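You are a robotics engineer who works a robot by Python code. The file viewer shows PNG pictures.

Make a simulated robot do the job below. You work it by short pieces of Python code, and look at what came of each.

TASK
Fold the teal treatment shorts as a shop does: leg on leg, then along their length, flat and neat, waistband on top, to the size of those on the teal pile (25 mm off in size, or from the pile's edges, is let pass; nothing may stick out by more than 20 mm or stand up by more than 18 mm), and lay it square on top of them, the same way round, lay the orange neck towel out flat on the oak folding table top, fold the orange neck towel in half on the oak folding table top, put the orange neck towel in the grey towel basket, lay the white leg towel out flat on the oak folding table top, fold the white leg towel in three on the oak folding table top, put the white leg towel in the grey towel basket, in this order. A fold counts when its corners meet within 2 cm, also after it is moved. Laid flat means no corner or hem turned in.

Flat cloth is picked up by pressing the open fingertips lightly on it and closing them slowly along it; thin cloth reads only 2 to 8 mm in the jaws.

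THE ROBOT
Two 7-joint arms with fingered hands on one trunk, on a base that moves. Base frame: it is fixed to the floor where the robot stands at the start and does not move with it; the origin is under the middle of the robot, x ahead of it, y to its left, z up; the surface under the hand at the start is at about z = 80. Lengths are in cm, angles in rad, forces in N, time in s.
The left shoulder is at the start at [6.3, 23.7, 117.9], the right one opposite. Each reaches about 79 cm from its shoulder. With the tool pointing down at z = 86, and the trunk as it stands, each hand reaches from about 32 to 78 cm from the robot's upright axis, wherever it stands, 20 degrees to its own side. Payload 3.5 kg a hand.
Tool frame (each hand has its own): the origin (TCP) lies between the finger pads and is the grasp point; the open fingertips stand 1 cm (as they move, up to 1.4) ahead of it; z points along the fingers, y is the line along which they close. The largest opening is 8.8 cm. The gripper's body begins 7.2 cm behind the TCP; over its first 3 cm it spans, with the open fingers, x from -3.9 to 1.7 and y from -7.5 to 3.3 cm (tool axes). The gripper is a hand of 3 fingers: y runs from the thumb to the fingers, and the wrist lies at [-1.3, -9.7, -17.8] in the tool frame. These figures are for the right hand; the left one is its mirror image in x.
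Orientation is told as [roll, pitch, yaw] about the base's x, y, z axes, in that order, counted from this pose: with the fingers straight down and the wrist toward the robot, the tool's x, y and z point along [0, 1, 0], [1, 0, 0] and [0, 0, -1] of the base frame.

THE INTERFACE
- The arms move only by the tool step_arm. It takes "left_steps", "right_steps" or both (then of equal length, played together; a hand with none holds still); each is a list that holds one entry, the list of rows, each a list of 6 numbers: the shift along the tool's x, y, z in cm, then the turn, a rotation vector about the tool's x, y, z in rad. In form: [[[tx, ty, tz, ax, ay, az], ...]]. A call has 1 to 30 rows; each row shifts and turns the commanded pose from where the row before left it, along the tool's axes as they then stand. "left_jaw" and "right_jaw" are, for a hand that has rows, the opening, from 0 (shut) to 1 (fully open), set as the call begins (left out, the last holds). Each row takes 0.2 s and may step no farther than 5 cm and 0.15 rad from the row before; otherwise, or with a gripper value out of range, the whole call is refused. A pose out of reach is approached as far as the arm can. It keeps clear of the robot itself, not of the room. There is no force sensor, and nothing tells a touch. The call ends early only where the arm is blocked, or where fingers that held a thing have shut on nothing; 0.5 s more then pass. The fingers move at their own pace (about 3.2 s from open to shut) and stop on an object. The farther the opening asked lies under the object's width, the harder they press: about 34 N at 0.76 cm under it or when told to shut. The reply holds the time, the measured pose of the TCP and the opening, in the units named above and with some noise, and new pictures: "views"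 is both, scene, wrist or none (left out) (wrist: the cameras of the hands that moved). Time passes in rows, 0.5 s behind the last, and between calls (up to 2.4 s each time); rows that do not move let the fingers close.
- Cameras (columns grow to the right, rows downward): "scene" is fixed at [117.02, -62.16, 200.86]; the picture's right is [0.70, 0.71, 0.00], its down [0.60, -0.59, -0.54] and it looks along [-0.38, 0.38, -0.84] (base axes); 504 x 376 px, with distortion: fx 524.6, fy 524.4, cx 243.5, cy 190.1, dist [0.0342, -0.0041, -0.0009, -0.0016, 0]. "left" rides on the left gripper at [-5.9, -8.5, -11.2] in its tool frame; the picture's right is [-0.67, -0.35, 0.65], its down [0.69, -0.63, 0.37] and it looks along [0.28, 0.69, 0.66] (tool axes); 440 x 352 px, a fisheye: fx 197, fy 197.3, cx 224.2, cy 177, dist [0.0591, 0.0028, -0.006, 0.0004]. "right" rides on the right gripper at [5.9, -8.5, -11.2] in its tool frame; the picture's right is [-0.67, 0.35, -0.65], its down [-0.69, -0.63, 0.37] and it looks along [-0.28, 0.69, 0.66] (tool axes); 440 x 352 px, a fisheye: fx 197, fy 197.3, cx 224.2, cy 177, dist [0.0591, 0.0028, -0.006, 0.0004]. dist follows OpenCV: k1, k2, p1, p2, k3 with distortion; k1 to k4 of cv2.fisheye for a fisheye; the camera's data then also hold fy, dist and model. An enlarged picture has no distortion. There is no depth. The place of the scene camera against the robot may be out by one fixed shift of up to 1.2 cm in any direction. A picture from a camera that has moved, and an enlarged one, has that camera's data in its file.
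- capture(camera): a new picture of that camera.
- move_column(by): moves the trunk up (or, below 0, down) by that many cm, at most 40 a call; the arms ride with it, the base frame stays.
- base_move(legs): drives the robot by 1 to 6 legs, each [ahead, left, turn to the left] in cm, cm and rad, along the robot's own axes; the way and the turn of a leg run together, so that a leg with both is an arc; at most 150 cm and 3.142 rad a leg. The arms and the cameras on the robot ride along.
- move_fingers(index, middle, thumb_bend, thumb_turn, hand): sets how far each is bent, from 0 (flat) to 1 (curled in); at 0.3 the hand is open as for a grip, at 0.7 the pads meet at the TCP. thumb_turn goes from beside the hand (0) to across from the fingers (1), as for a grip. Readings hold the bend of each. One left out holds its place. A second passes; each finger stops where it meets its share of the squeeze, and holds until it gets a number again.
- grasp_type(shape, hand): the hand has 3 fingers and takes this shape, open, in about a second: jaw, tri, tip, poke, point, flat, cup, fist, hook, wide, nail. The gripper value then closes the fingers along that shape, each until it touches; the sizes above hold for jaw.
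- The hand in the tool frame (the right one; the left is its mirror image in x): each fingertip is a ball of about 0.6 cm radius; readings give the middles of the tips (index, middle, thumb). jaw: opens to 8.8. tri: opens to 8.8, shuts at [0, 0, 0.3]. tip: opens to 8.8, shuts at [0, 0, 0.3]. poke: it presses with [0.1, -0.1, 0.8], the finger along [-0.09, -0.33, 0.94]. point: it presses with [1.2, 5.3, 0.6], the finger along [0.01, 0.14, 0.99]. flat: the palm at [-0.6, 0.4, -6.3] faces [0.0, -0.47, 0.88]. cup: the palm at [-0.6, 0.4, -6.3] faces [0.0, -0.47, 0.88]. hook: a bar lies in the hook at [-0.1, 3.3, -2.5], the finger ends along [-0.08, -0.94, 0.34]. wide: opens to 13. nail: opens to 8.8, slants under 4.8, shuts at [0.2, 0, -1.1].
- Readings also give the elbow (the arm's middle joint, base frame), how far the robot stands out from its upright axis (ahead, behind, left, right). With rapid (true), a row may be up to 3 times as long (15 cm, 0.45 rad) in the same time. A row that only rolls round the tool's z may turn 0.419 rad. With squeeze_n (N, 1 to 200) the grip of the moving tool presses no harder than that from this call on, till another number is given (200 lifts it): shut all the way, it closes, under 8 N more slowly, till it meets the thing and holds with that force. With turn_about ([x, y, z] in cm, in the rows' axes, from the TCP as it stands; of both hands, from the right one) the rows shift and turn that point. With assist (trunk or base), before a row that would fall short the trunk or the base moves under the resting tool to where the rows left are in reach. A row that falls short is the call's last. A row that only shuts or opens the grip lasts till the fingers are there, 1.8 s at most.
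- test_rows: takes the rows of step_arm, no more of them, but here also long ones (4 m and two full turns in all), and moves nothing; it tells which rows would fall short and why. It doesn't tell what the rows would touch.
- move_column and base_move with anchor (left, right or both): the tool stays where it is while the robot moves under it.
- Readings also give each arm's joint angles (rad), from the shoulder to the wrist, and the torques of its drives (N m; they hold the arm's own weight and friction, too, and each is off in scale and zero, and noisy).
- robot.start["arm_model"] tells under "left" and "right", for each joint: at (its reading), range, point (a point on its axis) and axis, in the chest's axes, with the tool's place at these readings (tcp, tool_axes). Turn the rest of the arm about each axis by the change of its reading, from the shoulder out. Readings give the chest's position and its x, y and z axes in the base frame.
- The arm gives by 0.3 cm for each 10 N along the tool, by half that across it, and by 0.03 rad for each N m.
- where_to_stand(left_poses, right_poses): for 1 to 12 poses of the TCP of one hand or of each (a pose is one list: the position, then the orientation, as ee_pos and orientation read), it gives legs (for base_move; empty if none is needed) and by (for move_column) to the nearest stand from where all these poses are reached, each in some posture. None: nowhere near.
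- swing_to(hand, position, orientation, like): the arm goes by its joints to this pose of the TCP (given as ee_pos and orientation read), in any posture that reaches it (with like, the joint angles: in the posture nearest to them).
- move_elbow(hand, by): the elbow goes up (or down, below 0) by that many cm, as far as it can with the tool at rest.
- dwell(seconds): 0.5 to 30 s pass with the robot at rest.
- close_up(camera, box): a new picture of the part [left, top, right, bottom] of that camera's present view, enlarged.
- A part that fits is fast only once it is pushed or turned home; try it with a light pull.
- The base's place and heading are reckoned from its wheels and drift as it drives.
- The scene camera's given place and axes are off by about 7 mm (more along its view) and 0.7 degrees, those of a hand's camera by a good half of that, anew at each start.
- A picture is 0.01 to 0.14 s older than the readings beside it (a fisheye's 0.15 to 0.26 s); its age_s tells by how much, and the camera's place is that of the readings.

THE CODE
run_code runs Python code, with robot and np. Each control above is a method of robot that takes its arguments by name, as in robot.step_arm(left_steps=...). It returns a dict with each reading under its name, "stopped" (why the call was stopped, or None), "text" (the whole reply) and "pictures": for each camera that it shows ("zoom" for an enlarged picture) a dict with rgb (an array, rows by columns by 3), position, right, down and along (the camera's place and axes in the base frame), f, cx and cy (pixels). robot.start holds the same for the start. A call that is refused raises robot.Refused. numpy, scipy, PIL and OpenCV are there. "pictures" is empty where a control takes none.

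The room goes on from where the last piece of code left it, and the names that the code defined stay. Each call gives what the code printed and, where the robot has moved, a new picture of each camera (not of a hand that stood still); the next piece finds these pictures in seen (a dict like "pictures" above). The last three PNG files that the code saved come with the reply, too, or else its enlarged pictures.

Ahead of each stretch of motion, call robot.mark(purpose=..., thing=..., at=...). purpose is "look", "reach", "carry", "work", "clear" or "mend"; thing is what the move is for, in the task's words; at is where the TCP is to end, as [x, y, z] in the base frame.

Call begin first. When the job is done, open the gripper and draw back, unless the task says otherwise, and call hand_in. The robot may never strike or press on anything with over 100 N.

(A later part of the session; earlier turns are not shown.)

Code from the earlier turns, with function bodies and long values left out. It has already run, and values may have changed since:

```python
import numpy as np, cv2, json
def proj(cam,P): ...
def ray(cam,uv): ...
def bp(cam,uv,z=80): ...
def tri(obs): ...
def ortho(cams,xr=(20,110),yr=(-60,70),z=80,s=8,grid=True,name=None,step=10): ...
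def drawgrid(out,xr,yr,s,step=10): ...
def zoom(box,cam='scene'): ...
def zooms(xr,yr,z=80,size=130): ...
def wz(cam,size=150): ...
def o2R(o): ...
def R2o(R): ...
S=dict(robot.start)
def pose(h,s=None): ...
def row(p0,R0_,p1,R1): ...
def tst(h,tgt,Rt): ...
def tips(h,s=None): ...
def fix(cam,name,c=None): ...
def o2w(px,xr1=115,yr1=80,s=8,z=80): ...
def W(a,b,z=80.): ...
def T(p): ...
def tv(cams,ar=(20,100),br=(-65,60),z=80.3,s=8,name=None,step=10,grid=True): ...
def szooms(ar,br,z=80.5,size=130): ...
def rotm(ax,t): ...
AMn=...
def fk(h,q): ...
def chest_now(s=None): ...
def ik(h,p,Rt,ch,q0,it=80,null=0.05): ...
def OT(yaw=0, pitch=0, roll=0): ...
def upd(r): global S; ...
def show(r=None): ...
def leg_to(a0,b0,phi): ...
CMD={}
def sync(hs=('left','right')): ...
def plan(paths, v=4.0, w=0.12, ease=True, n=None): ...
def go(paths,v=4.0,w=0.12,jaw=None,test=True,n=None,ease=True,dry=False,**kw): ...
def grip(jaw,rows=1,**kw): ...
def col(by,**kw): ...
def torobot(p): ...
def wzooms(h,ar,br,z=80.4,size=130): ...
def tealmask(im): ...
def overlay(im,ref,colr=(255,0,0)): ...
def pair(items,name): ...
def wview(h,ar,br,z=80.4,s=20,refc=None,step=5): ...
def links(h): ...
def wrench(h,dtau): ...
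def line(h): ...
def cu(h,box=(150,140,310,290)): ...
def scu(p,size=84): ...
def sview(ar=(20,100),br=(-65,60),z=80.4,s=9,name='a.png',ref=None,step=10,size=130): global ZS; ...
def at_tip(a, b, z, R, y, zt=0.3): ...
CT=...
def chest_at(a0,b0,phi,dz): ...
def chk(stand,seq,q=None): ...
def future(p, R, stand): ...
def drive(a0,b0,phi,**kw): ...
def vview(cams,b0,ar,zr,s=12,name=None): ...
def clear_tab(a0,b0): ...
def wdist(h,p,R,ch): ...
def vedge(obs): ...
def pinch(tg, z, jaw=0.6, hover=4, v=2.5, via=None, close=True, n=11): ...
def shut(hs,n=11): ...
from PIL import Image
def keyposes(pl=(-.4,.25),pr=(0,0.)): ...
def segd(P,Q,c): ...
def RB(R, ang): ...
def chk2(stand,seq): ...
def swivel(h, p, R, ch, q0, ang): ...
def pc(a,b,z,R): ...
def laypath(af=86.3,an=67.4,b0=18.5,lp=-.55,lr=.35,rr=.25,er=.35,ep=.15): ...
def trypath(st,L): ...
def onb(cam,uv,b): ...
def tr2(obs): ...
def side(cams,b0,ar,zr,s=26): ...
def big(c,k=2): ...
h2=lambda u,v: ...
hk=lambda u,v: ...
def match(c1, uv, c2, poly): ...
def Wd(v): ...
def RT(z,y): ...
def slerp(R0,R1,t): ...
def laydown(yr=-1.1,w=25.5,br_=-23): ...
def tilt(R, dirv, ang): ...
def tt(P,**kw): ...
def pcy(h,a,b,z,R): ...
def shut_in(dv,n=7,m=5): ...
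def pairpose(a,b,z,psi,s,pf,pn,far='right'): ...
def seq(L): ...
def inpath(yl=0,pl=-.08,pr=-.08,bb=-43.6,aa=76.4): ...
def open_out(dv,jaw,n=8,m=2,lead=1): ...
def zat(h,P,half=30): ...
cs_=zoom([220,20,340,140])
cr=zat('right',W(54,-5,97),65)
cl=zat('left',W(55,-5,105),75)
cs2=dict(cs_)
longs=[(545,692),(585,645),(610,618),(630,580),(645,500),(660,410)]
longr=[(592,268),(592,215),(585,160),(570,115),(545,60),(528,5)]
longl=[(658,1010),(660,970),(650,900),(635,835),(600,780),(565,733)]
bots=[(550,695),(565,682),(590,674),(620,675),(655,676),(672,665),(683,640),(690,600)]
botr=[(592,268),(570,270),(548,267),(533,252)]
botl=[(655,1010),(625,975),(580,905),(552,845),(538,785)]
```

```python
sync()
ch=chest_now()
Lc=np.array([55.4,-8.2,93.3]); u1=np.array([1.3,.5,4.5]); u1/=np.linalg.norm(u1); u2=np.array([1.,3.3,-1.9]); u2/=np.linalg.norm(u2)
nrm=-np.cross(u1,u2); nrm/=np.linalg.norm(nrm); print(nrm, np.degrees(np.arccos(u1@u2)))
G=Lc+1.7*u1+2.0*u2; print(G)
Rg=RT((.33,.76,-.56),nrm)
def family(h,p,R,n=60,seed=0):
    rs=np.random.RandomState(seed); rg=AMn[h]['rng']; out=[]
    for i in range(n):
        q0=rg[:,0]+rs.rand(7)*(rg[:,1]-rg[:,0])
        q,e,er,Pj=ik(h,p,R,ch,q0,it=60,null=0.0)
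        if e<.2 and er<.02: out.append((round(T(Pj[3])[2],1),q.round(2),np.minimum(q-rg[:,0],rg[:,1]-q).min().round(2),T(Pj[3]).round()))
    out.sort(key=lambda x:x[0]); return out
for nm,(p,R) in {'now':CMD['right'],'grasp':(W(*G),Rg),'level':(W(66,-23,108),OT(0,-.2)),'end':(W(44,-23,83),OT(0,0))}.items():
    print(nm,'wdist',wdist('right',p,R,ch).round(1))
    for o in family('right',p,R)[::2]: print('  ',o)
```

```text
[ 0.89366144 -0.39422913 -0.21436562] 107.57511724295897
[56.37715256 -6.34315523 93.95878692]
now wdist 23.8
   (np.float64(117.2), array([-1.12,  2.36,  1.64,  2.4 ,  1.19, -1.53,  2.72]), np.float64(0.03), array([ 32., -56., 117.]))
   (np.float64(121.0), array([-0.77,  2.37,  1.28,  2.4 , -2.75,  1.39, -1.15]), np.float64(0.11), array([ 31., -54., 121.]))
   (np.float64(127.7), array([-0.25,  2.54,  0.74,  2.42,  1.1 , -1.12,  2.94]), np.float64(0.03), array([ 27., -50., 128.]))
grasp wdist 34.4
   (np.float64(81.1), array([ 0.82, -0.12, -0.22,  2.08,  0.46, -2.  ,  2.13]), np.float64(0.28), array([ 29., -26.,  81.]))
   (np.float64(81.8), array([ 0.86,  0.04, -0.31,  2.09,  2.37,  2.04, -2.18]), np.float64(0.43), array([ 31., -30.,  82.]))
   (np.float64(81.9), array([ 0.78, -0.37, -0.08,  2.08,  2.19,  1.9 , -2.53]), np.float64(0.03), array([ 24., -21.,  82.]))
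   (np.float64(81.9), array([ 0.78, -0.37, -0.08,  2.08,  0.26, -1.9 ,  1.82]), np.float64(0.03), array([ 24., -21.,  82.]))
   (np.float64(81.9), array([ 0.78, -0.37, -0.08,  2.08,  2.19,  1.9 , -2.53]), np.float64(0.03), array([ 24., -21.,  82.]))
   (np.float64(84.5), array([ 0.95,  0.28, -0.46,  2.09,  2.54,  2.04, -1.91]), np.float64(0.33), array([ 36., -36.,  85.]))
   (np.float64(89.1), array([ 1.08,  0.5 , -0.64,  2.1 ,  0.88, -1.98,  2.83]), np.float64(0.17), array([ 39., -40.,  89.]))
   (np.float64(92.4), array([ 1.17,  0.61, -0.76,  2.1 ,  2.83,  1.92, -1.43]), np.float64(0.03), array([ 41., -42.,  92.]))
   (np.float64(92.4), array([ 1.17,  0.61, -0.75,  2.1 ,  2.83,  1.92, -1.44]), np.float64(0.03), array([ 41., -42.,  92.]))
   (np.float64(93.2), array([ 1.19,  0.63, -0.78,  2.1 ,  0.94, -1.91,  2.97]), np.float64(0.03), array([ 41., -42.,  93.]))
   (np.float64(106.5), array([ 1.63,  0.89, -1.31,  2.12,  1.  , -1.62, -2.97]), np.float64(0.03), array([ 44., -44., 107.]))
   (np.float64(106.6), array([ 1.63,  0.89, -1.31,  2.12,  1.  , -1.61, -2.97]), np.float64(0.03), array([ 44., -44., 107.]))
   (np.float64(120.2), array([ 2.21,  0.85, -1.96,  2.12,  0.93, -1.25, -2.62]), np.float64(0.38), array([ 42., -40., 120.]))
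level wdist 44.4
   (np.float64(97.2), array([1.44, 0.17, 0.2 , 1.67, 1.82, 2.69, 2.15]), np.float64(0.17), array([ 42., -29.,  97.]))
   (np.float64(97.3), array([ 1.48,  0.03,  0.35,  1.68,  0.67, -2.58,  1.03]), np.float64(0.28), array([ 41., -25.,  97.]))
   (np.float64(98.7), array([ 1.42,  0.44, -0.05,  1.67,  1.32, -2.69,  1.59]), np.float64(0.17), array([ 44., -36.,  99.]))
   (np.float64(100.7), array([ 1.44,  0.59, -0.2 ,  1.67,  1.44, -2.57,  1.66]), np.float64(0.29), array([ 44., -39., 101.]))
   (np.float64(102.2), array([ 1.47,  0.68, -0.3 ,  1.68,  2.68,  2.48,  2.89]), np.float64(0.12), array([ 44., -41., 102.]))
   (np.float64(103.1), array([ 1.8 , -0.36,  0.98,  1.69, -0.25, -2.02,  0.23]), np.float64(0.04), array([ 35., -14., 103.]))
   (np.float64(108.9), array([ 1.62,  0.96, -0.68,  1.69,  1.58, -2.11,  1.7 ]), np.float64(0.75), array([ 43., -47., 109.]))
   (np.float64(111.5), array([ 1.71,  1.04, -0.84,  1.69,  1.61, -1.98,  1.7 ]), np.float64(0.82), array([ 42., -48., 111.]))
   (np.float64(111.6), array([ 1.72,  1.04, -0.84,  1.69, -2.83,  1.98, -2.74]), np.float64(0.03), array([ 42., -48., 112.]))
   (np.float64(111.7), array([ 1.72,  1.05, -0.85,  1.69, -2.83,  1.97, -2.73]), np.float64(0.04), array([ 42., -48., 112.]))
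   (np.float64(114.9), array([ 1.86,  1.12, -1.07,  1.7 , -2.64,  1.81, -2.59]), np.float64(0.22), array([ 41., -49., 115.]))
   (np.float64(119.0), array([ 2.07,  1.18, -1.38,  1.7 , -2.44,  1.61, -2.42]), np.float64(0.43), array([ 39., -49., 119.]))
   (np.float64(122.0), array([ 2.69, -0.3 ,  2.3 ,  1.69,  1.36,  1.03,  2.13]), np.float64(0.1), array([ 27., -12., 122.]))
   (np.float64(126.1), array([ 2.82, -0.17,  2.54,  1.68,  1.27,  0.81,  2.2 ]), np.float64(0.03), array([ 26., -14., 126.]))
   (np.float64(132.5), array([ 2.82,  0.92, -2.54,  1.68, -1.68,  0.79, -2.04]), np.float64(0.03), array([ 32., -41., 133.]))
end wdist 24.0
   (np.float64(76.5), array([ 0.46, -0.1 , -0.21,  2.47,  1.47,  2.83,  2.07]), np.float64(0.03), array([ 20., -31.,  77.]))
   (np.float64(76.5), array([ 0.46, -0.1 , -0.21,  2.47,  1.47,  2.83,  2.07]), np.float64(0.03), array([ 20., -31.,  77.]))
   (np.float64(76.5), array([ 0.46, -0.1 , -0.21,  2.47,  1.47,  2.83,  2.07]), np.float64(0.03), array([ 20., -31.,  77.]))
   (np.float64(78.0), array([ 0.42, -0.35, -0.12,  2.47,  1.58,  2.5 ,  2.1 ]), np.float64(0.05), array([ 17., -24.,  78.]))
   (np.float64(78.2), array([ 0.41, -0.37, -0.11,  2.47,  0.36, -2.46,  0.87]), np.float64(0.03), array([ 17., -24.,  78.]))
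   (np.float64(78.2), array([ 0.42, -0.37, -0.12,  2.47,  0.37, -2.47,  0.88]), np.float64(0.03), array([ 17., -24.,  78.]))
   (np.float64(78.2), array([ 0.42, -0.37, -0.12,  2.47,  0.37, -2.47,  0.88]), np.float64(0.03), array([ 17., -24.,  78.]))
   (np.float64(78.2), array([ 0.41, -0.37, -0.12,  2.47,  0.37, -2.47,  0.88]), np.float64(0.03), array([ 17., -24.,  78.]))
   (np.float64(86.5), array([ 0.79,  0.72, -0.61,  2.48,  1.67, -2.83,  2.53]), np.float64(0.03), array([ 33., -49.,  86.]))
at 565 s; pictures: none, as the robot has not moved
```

```python
print(CT)
def track(h,poses,ch,q0,n=6,null=0.05):
    q=np.array(q0,float); rg=AMn[h]['rng']; p0,R0=poses[0]
    for p1,R1 in poses[1:]:
        for t in np.linspace(0,1,n+1)[1:]:
            q,e,er,Pj=ik(h,p0*(1-t)+p1*t,slerp(R0,R1,t),ch,q,it=25,null=null)
        print('  ',h[0],T(p1).round(),'err %.1f %.2f'%(e,er),'q',q.round(2),'m %.2f'%np.minimum(q-rg[:,0],rg[:,1]-q).min(),'elb',T(Pj[3]).round())
        p0,R0=p1,R1
    return q
for dz in (-10,-4,0,4):
    ch=chest_at(.4,-14.5,8.8,dz); print('dz',dz,T(ch[0]).round(1))
    c0=chest_now(); p,R=CMD['right']; st=(p+[0,0,dz+10],R)
    track('right',[st,st,(W(*(G-6*np.array([.33,.76,-.56]))),Rg),(W(*G),Rg),(W(66,-23,108),OT(0,-.2)),(W(44,-23,83),OT(0,0))],ch,S['right_joint angles'])
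    track('left',[CMD['left'],CMD['left'],(W(66,15,108),OT(1.,-.1)),(W(44,15,83),OT(1.,0))],ch,S['left_joint angles'])
```

```text
[[-2.4900e+01  1.4000e+01  8.8600e+01  5.4000e-01]
 [-2.1000e+01  1.0500e+01  9.3350e+01  4.5700e-01]
 [-1.3000e+01  6.0000e+00  1.0318e+02  2.9900e-01]
 [-4.0000e+00  1.9000e+00  1.1310e+02  1.6400e-01]
 [ 0.0000e+00  6.0000e-01  1.1729e+02  1.1550e-01]
 [ 3.0000e+00 -4.0000e-01  1.2038e+02  8.5000e-02]
 [ 2.0500e+01 -3.0000e+00  1.3750e+02  0.0000e+00]]
dz -10 [  5.  -13.8 106.5]
   r [ 51. -21. 102.] err 0.9 0.03 q [ 1.12  0.95 -0.42  2.48  1.43 -2.34  2.6 ] m 0.03 elb [ 39. -52.  98.]
   r [ 54. -11.  97.] err 0.0 0.00 q [ 0.98  0.44 -0.42  2.25  1.03 -2.21  2.77] m 0.23 elb [ 37. -40.  87.]
   r [56. -6. 94.] err 0.0 0.00 q [ 0.87  0.08 -0.34  2.08  0.61 -2.02  2.37] m 0.44 elb [ 32. -31.  82.]
   r [ 66. -23. 108.] err 0.0 0.00 q [ 1.42  0.48 -0.1   1.67  1.34 -2.63  1.6 ] m 0.23 elb [ 44. -37.  99.]
   r [ 44. -23.  83.] err 0.4 0.01 q [ 1.13  1.02 -1.    2.48  1.48 -2.3   2.51] m 0.03 elb [ 38. -53.  97.]
   l [ 61.  -0. 131.] err 0.0 0.00 q [ 2.53  0.61 -1.36  1.    1.89 -2.18  2.51] m 0.44 elb [ 29.  12. 129.]
   l [ 66.  15. 108.] err 0.0 0.00 q [ 2.15  0.73 -1.52  1.    1.91 -2.07  2.18] m 0.80 elb [ 34.  19. 120.]
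   l [44. 15. 83.] err 0.2 0.05 q [ 1.95  1.12 -1.9   2.22  1.66 -1.84  2.97] m 0.03 elb [ 28.  31. 115.]
dz -4 [  2.3 -14.2 113.1]
   r [ 51. -21. 108.] err 0.0 0.00 q [ 0.89  0.54 -0.22  2.41  1.24 -2.46  2.25] m 0.10 elb [ 35. -44.  96.]
   r [ 54. -11.  97.] err 0.0 0.00 q [ 0.66  0.18 -0.34  2.12  0.61 -1.86  2.28] m 0.40 elb [ 27. -37.  88.]
   r [56. -6. 94.] err 0.0 0.00 q [ 0.66  0.04 -0.36  1.92  0.39 -1.65  2.16] m 0.44 elb [ 26. -33.  87.]
   r [ 66. -23. 108.] err 0.0 0.00 q [ 1.21  0.47 -0.19  1.63  1.07 -2.26  1.38] m 0.60 elb [ 40. -39. 103.]
   r [ 44. -23.  83.] err 0.0 0.00 q [ 0.47  0.52 -0.57  2.29  0.93 -2.29  1.8 ] m 0.23 elb [ 24. -48.  88.]
   l [ 61.  -0. 131.] err 0.0 0.00 q [ 2.33  0.63 -1.42  1.15  1.81 -2.05  2.59] m 0.41 elb [ 28.  14. 134.]
   l [ 66.  15. 108.] err 0.0 0.00 q [ 1.94  0.63 -1.51  0.91  1.76 -1.91  2.11] m 0.87 elb [ 33.  18. 123.]
   l [44. 15. 83.] err 0.0 0.00 q [ 1.57  1.   -1.75  2.03  1.48 -1.85  2.96] m 0.04 elb [ 27.  30. 115.]
dz 0 [  1.  -14.4 117.3]
   r [ 51. -21. 112.] err 0.0 0.00 q [ 0.83  0.49 -0.22  2.36  1.15 -2.38  2.14] m 0.15 elb [ 33. -44.  99.]
   r [ 54. -11.  97.] err 0.0 0.00 q [ 0.54  0.18 -0.37  2.02  0.49 -1.64  2.19] m 0.49 elb [ 24. -38.  91.]
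   r [56. -6. 94.] err 0.0 0.00 q [ 0.56  0.05 -0.39  1.8   0.3  -1.45  2.11] m 0.45 elb [ 24. -34.  91.]
   r [ 66. -23. 108.] err 0.0 0.00 q [ 1.1   0.47 -0.26  1.6   0.97 -2.07  1.32] m 0.79 elb [ 37. -40. 105.]
   r [ 44. -23.  83.] err 0.0 0.00 q [ 0.36  0.49 -0.6   2.16  0.71 -2.03  1.63] m 0.36 elb [ 21. -48.  91.]
   l [ 61.  -0. 131.] err 0.0 0.00 q [ 2.21  0.63 -1.44  1.23  1.75 -1.99  2.65] m 0.36 elb [ 28.  15. 136.]
   l [ 66.  15. 108.] err 0.0 0.00 q [ 1.81  0.56 -1.5   0.84  1.66 -1.81  2.08] m 0.80 elb [ 32.  17. 124.]
   l [44. 15. 83.] err 0.0 0.00 q [ 1.36  0.92 -1.67  1.9   1.36 -1.84  2.9 ] m 0.10 elb [ 26.  30. 114.]
dz 4 [-1.000e-01 -1.460e+01  1.214e+02]
   r [ 51. -21. 116.] err 0.0 0.00 q [ 0.8   0.48 -0.23  2.32  1.09 -2.31  2.08] m 0.20 elb [ 32. -44. 103.]
   r [ 54. -11.  97.] err 0.0 0.00 q [ 0.46  0.19 -0.41  1.91  0.39 -1.45  2.14] m 0.59 elb [ 22. -39.  94.]
   r [56. -6. 94.] err 0.0 0.00 q [ 0.5   0.05 -0.42  1.68  0.22 -1.27  2.07] m 0.45 elb [ 22. -34.  95.]
   r [ 66. -23. 108.] err 0.0 0.00 q [ 1.01  0.48 -0.34  1.55  0.88 -1.9   1.28] m 0.88 elb [ 36. -41. 108.]
   r [ 44. -23.  83.] err 0.0 0.00 q [ 0.31  0.48 -0.64  2.02  0.57 -1.82  1.54] m 0.49 elb [ 19. -48.  95.]
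   l [ 61.  -0. 131.] err 0.0 0.00 q [ 2.1   0.62 -1.44  1.28  1.67 -1.95  2.69] m 0.31 elb [ 28.  15. 138.]
   l [ 66.  15. 108.] err 0.0 0.00 q [ 1.7   0.48 -1.48  0.73  1.56 -1.72  2.03] m 0.69 elb [ 32.  15. 126.]
   l [44. 15. 83.] err 0.0 0.00 q [ 1.18  0.84 -1.58  1.76  1.24 -1.81  2.81] m 0.19 elb [ 24.  29. 114.]
at 565 s; pictures: none, as the robot has not moved
```

```python
zg=Rg[:,2]
robot.mark(purpose='reach',thing='white leg towel',at=W(*G).round(1).tolist())
col(12,anchor='left'); show()
pre=W(*G)-6.5*zg
print(T(pre), tt({'right':[(pre,Rg)]},v=3.5))
r=go({'right':[(pre,Rg)]},v=3.5,jaw={'right':.55}); show()
robot.dwell(seconds=.5)
cs_=zoom([190,120,330,225]); cr=zat('right',W(*G),60); cl=zat('left',W(*G),35)
for n_,c_ in (('cs',cs_),('cr',cr),('cl',cl)): Image.fromarray(big(c_,2.4)).save(n_+'.png')
```

```text
left T [ 6.1040e+01 -8.0000e-02  1.3091e+02] rpy [-0.511 -0.264  1.054] w 0.0 q [2.14, 0.62, -1.38, 1.26, 1.71, -2.03, 2.68] elb [ 28.  15. 137.]
right T [ 51.05 -21.06 113.9 ] rpy [ 0.581 -0.307 -0.301] w 4.83 q [0.93, 0.83, -0.43, 2.37, 1.22, -2.17, 2.36] elb [ 34. -51. 108.]
t 567.0 base [  0.4 -14.5] 8.8 chest [5.23, -13.47, 119.02] pitch 0.099 travel [-26.6, 18.9] stopped None
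[ 54.2322598  -11.28290824  97.59860493] []
left T [ 6.099e+01 -3.000e-02  1.310e+02] rpy [-0.511 -0.264  1.056] w 0.0 q [2.14, 0.62, -1.38, 1.25, 1.71, -2.03, 2.68] elb [ 28.  15. 137.]
right T [ 54.08 -11.38  97.61] rpy [ 0.963  0.15  -0.514] w 4.83 q [0.66, 0.51, -0.64, 2.03, 0.58, -1.57, 2.56] elb [ 29. -45.  98.]
t 569.5 base [  0.4 -14.5] 8.8 chest [5.2, -13.45, 119.02] pitch 0.099 travel [-26.6, 18.9] stopped None
at 570 s; pictures: scene, right, cs.png, cr.png, cl.png
```

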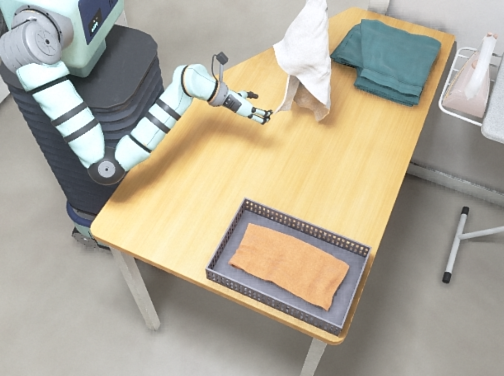

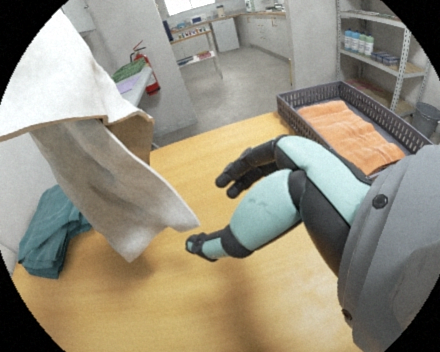

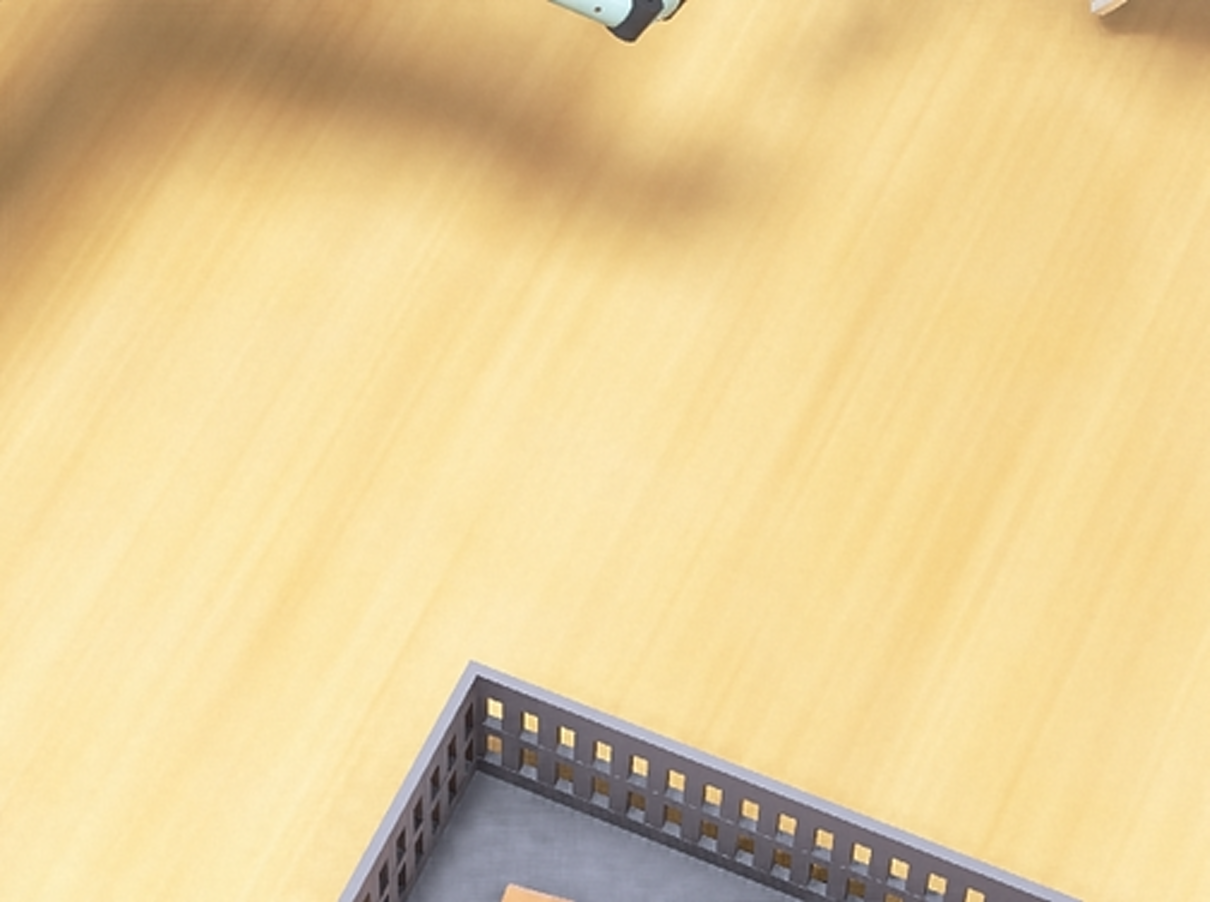

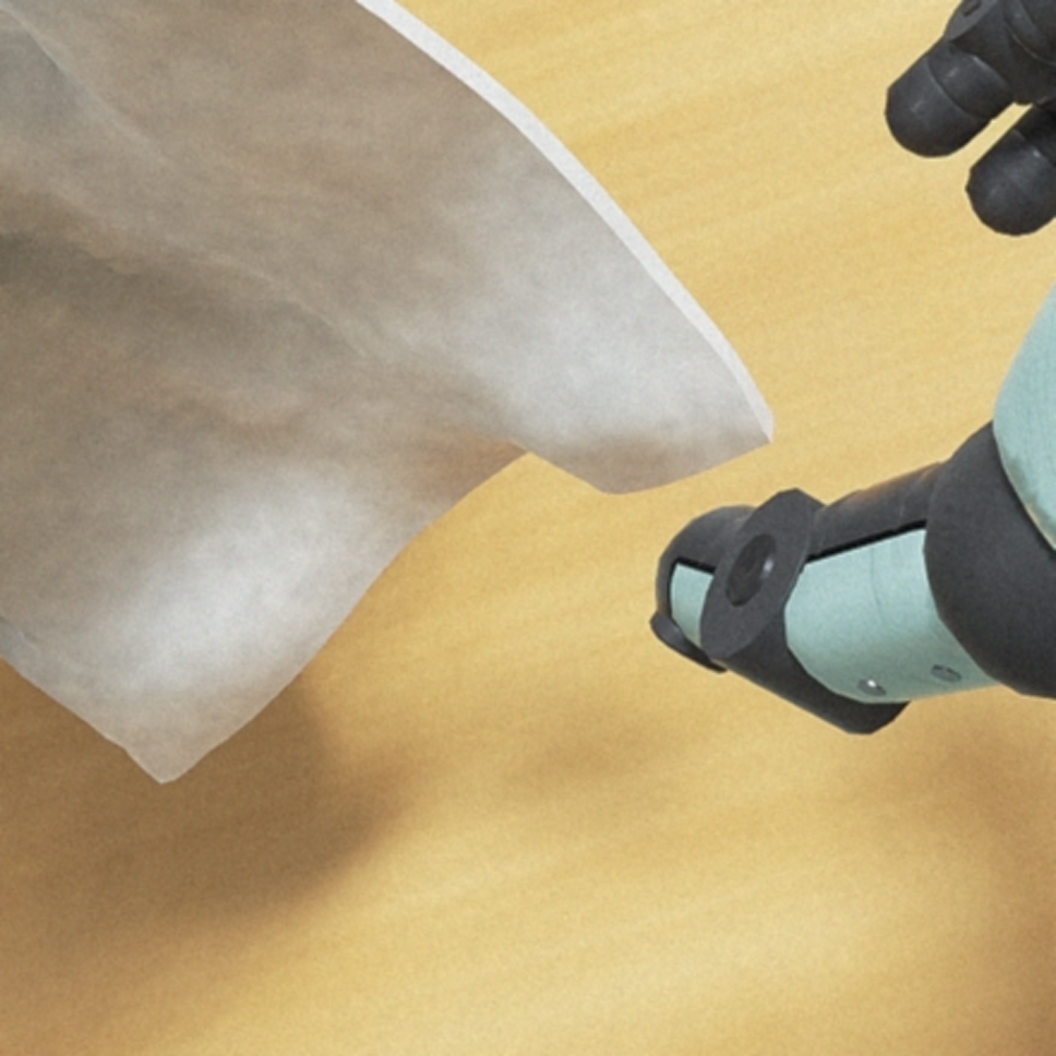

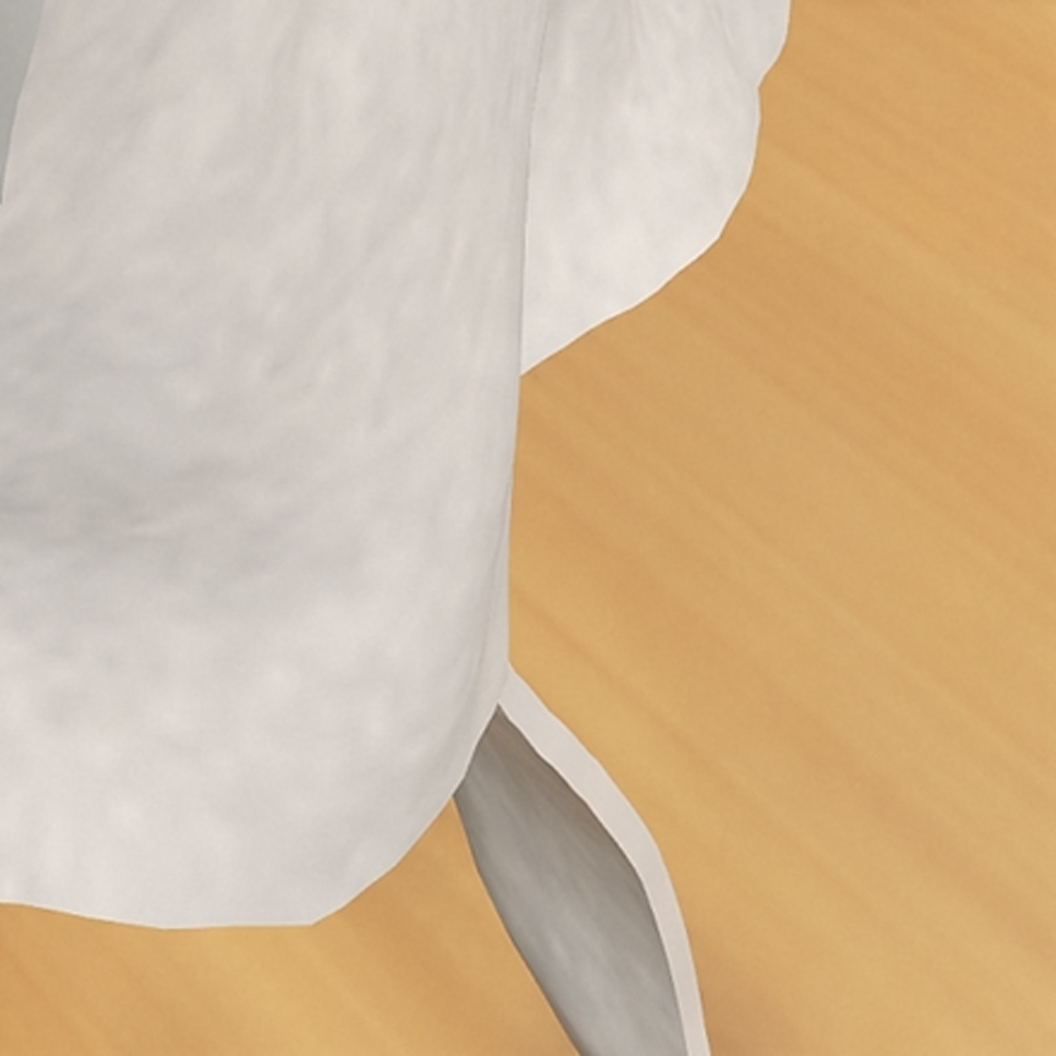

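```python
cs_=zoom([245,75,315,130]); cl=zat('left',W(*Lc)+Wd((0,-1,0)),35)
for n_,c_ in (('cs',cs_),('cl',cl)): Image.fromarray(big(c_,2.4)).save(n_+'.png')
print('pred cr',np.array(proj(cr,W(*Lc)[None]))*2.4, 'G',np.array(proj(cr,W(*G)[None]))*2.4)
for c_ in (cr,cl,cs_): print([ (np.array(proj(c_,t[None]))*2.4).round() for t in tips('right')], (np.array(proj(c_,W(*Lc)[None]))*2.4).round())
```

```text
pred cr [[742.44938135 492.43170777]] G [[588.97819569 442.27364375]]
[array([[955., 121.]]), array([[1039.,  202.]]), array([[758., 599.]])] [[742. 492.]]
[array([[ 981., 1334.]]), array([[1034., 1477.]]), array([[ 546., 1679.]])] [[ 548. 1080.]]
[array([[486., 593.]]), array([[432., 661.]]), array([[248., 345.]])] [[494. 557.]]
at 570 s; pictures: cs.png, cl.png
```

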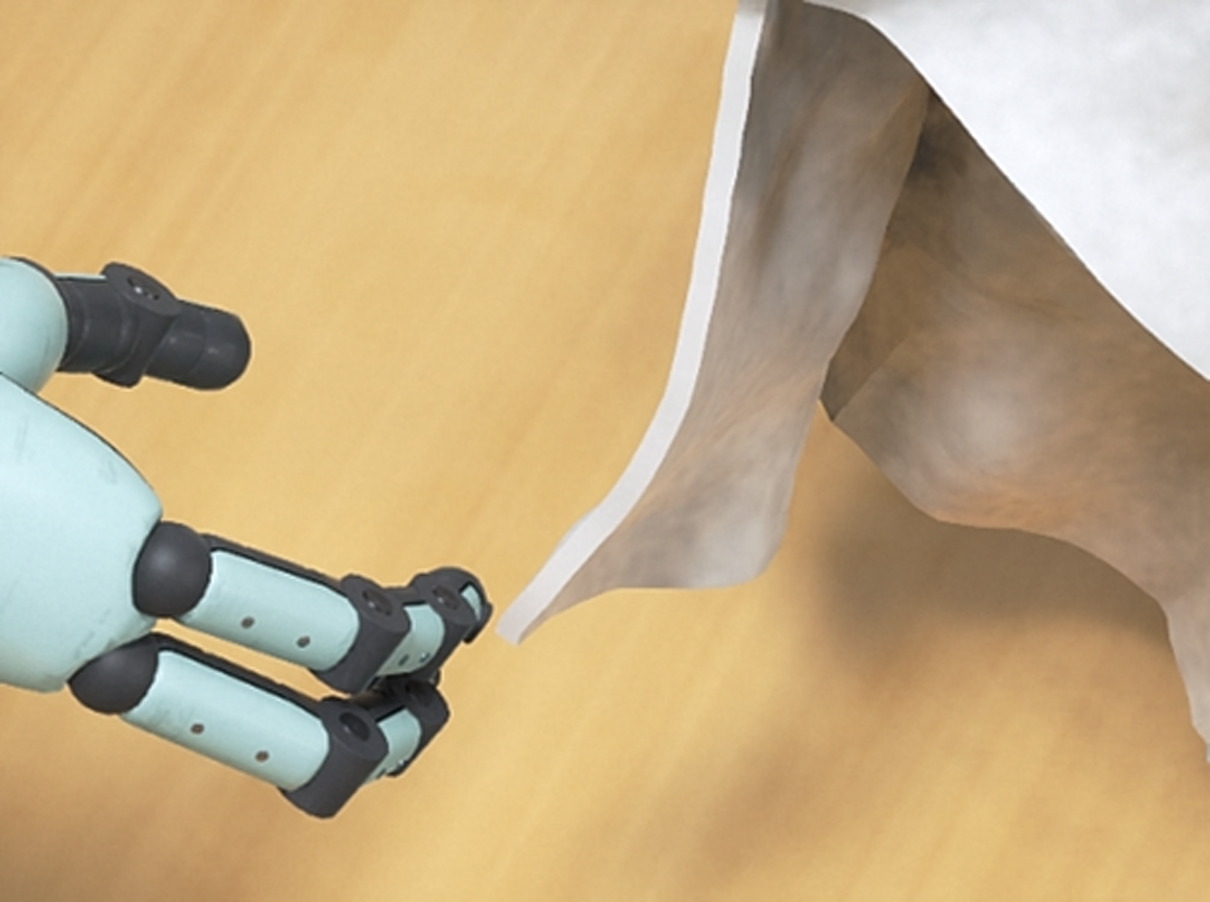

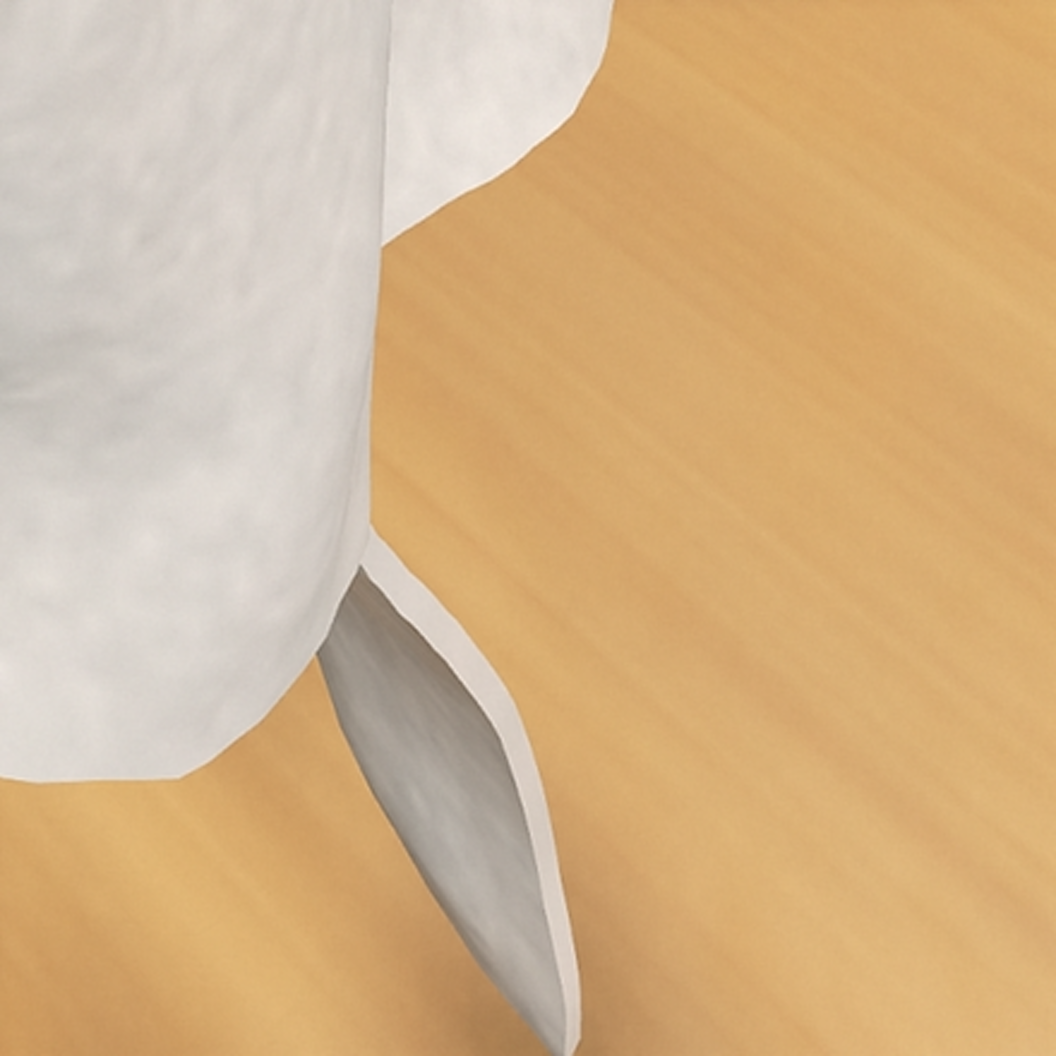

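```python
X,res=tri([(cs_,hk(508+35,638-9)),(cr,hk(772+23,430+17))]); print(T(X).round(1),res)
p,R=pose('right'); print('tool',(R.T@(X-p)).round(2))
ls=[(508,638),(580,540),(640,480),(680,400),(705,280),(725,150),(750,10)]
lr=[(772,430),(720,345),(620,230),(520,115),(380,0)]
bs=[(520,640),(560,610),(610,588),(700,588),(760,575),(785,530),(800,440),(825,370)]
br_=[(772,440),(700,472),(620,493),(560,470),(525,452)]
shs=lambda L:[(u+35,v-9) for u,v in L]; shr=lambda L:[(u+23,v+17) for u,v in L]
for uv in shr(lr[1:]):
    m=match(cr,uv,cs_,shs(ls)); print('long',m, (R.T@(W(*m[1])-p)).round(1))
for uv in shr(br_[1:]):
    m=match(cr,uv,cs_,shs(bs)); print('bot',m,(R.T@(W(*m[1])-p)).round(1))
```

```text
[56.5 -8.7 92.4] [0.09 0.09]
tool [-2.09  1.51  5.75]
long (np.float64(0.01), array([57. , -8.5, 93.8]), array([578., 582.])) [-0.7  1.7  5.3]
long (np.float64(0.01), array([57.9, -7.8, 95.7]), array([652., 494.])) [1.5 1.8 5. ]
long (np.float64(0.01), array([58.5, -7.3, 97.6]), array([709., 402.])) [3.5 1.8 4.5]
long (np.float64(0.01), array([58.6, -6.6, 99.9]), array([739., 275.])) [5.7 1.2 3.8]
bot (np.float64(0.0), array([56.6, -7.4, 91.6]), array([574., 617.])) [-2.2  1.1  7.2]
bot (np.float64(0.0), array([57., -6., 91.]), array([628., 587.])) [-1.9  0.9  8.8]
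bot (np.float64(0.0), array([58. , -4.8, 90.5]), array([710., 579.])) [-1.4  1.2 10.3]
bot (np.float64(0.0), array([58.6, -4.1, 90.3]), array([762., 573.])) [-1.   1.4 11.1]
at 570 s; pictures: none, as the robot has not moved
```

```python
p,R=pose('right'); G2=p+R@np.array([0.0,1.1,7.2]); mid=p+R@np.array([0,1.0,3.5])
r=go({'right':[(mid,Rg),(G2,Rg)]},v=2); show()
cs_=zoom([255,80,325,135]); cr=zat('right',G2,50)
pair([big(cs_,1.6),big(cr,1.6)],'a.png')
```

```text
left T [6.0990e+01 2.0000e-02 1.3101e+02] rpy [-0.511 -0.264  1.056] w 0.0 q [2.14, 0.62, -1.38, 1.26, 1.71, -2.03, 2.68] elb [ 28.  15. 137.]
right T [57.25 -6.48 93.43] rpy [ 0.963  0.15  -0.514] w 4.83 q [0.73, 0.38, -0.73, 1.75, 0.42, -1.38, 2.52] elb [ 30. -41.  97.]
t 571.3 base [  0.4 -14.5] 8.8 chest [5.2, -13.39, 119.02] pitch 0.099 travel [-26.6, 18.9] stopped None
at 571 s; pictures: scene, right, a.png
```

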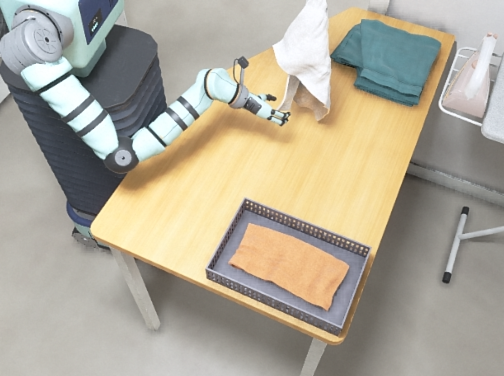

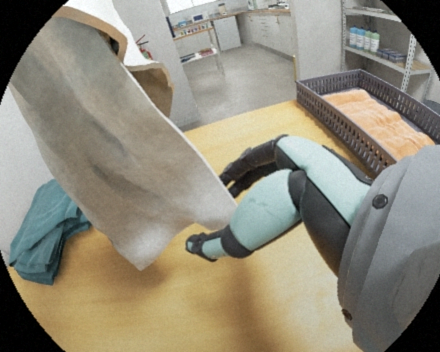

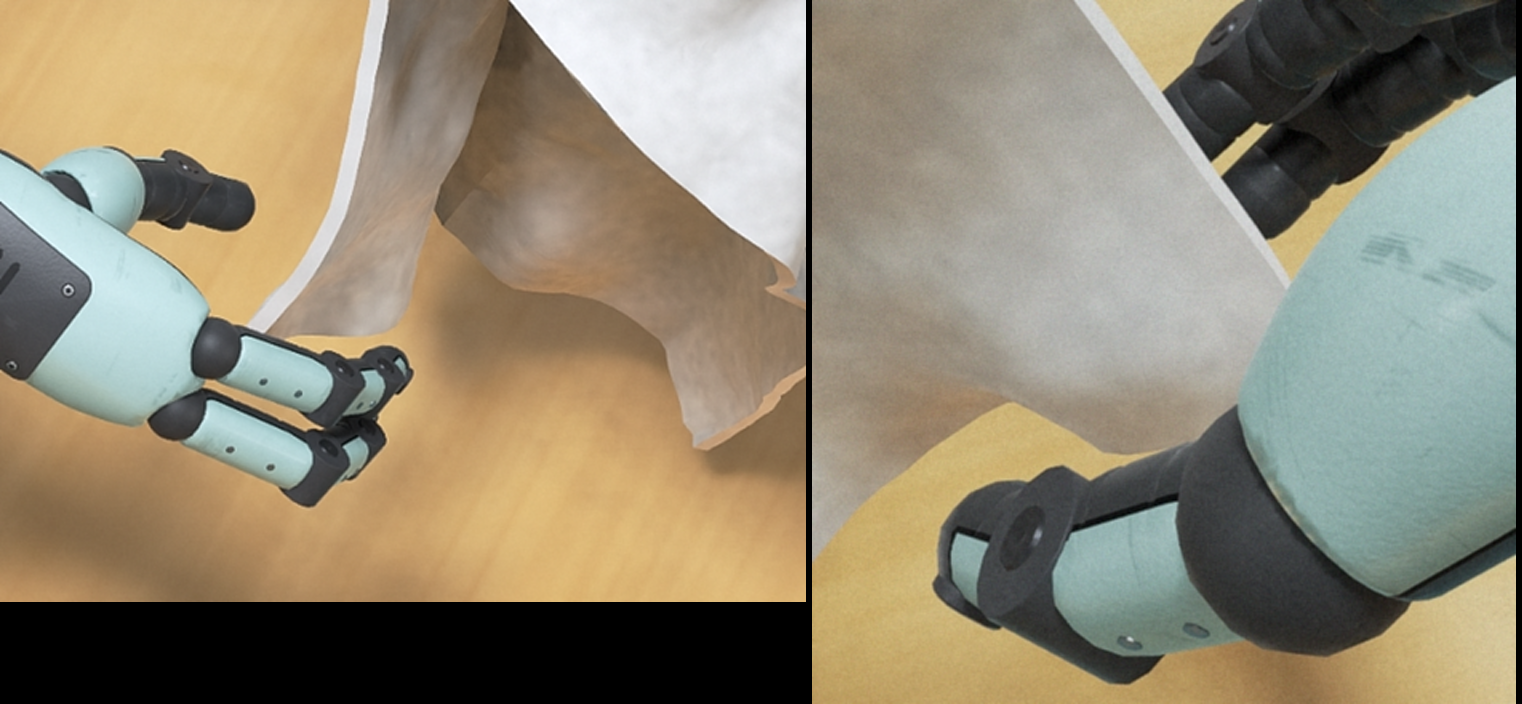

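```python
shut(['right'],9)
cs_=zoom([255,80,325,135]); cr=zat('right',G2,50); cl=zat('left',pose('left')[0],70)
pair([big(cs_,1.2),big(cr,1.2),big(cl,1.2)],'a.png')
```

```text
r z 93.46 dz 0.04 a 57.23 b -6.54 tq [11.91, 1.4, 4.26, 3.99, -0.21, 0.1, -0.03] tipz [93.66 92.67 93.39] 0.0 [[0.62, 0.46, 0.41], [-0.95, -0.16, 0.08], [0.03, -0.38, 0.26]]
at 576 s; pictures: scene, right, a.png
```

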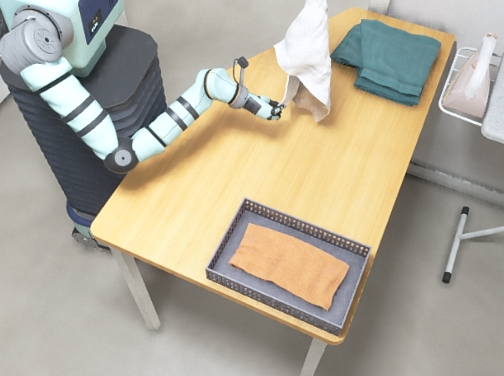

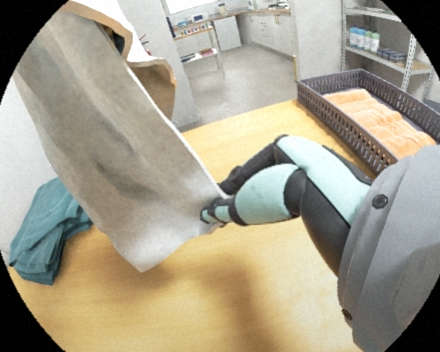

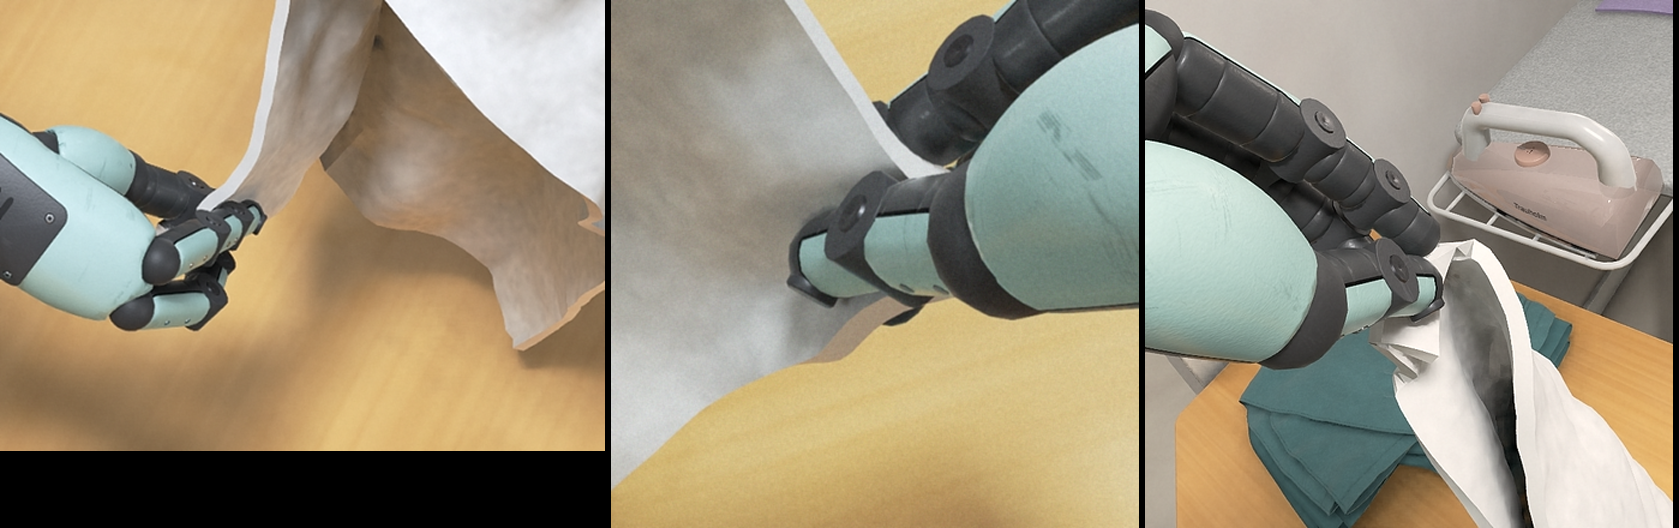

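```python
RL0=CMD['left'][1]; RR0=CMD['right'][1]; RL1=OT(1.0,-.15); RR1=OT(0,-.15)
P={'left':[(W(62.5,8.5,131),slerp(RL0,RL1,.35)),(W(64.5,13.5,122),slerp(RL0,RL1,.7)),(W(66,15,112),RL1)],
   'right':[(W(60.5,-15.5,103),slerp(RR0,RR1,.35)),(W(63.5,-21,109),slerp(RR0,RR1,.7)),(W(66,-22.5,112),RR1)]}
for i in range(3): print(np.linalg.norm(P['left'][i][0]-P['right'][i][0]))
print(tt(P,v=2.5))
robot.mark(purpose='work',thing='white leg towel',at=W(66,-22.5,112).round(1).tolist())
r=go(P,v=2.5); show()
robot.dwell(seconds=1.0)
cs_=zoom([200,0,420,165]); cl=robot.capture(camera='left')['pictures']['left']; cr=robot.capture(camera='right')['pictures']['right']
Image.fromarray(big(cs_,2.4)).save('cs.png'); pair([big(cl,2),big(cr,2)],'a.png')
```

```text
36.932370625238775
36.88156721182005
37.5
[]
left T [ 66.08  15.02 112.08] rpy [-0.002 -0.152  1.005] w 0.0 q [1.8, 0.55, -1.4, 0.83, 1.59, -1.89, 2.09] elb [ 31.  16. 126.]
right T [ 66.01 -22.44 112.01] rpy [-0.002 -0.147  0.   ] w 0.0 q [1.32, 0.77, -0.68, 1.54, 1.31, -1.92, 1.53] elb [ 39. -45. 116.]
t 580.1 base [  0.4 -14.5] 8.8 chest [5.32, -13.38, 118.99] pitch 0.1 travel [-26.6, 18.9] stopped None
at 581 s; pictures: scene, right, left, cs.png, a.png
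```

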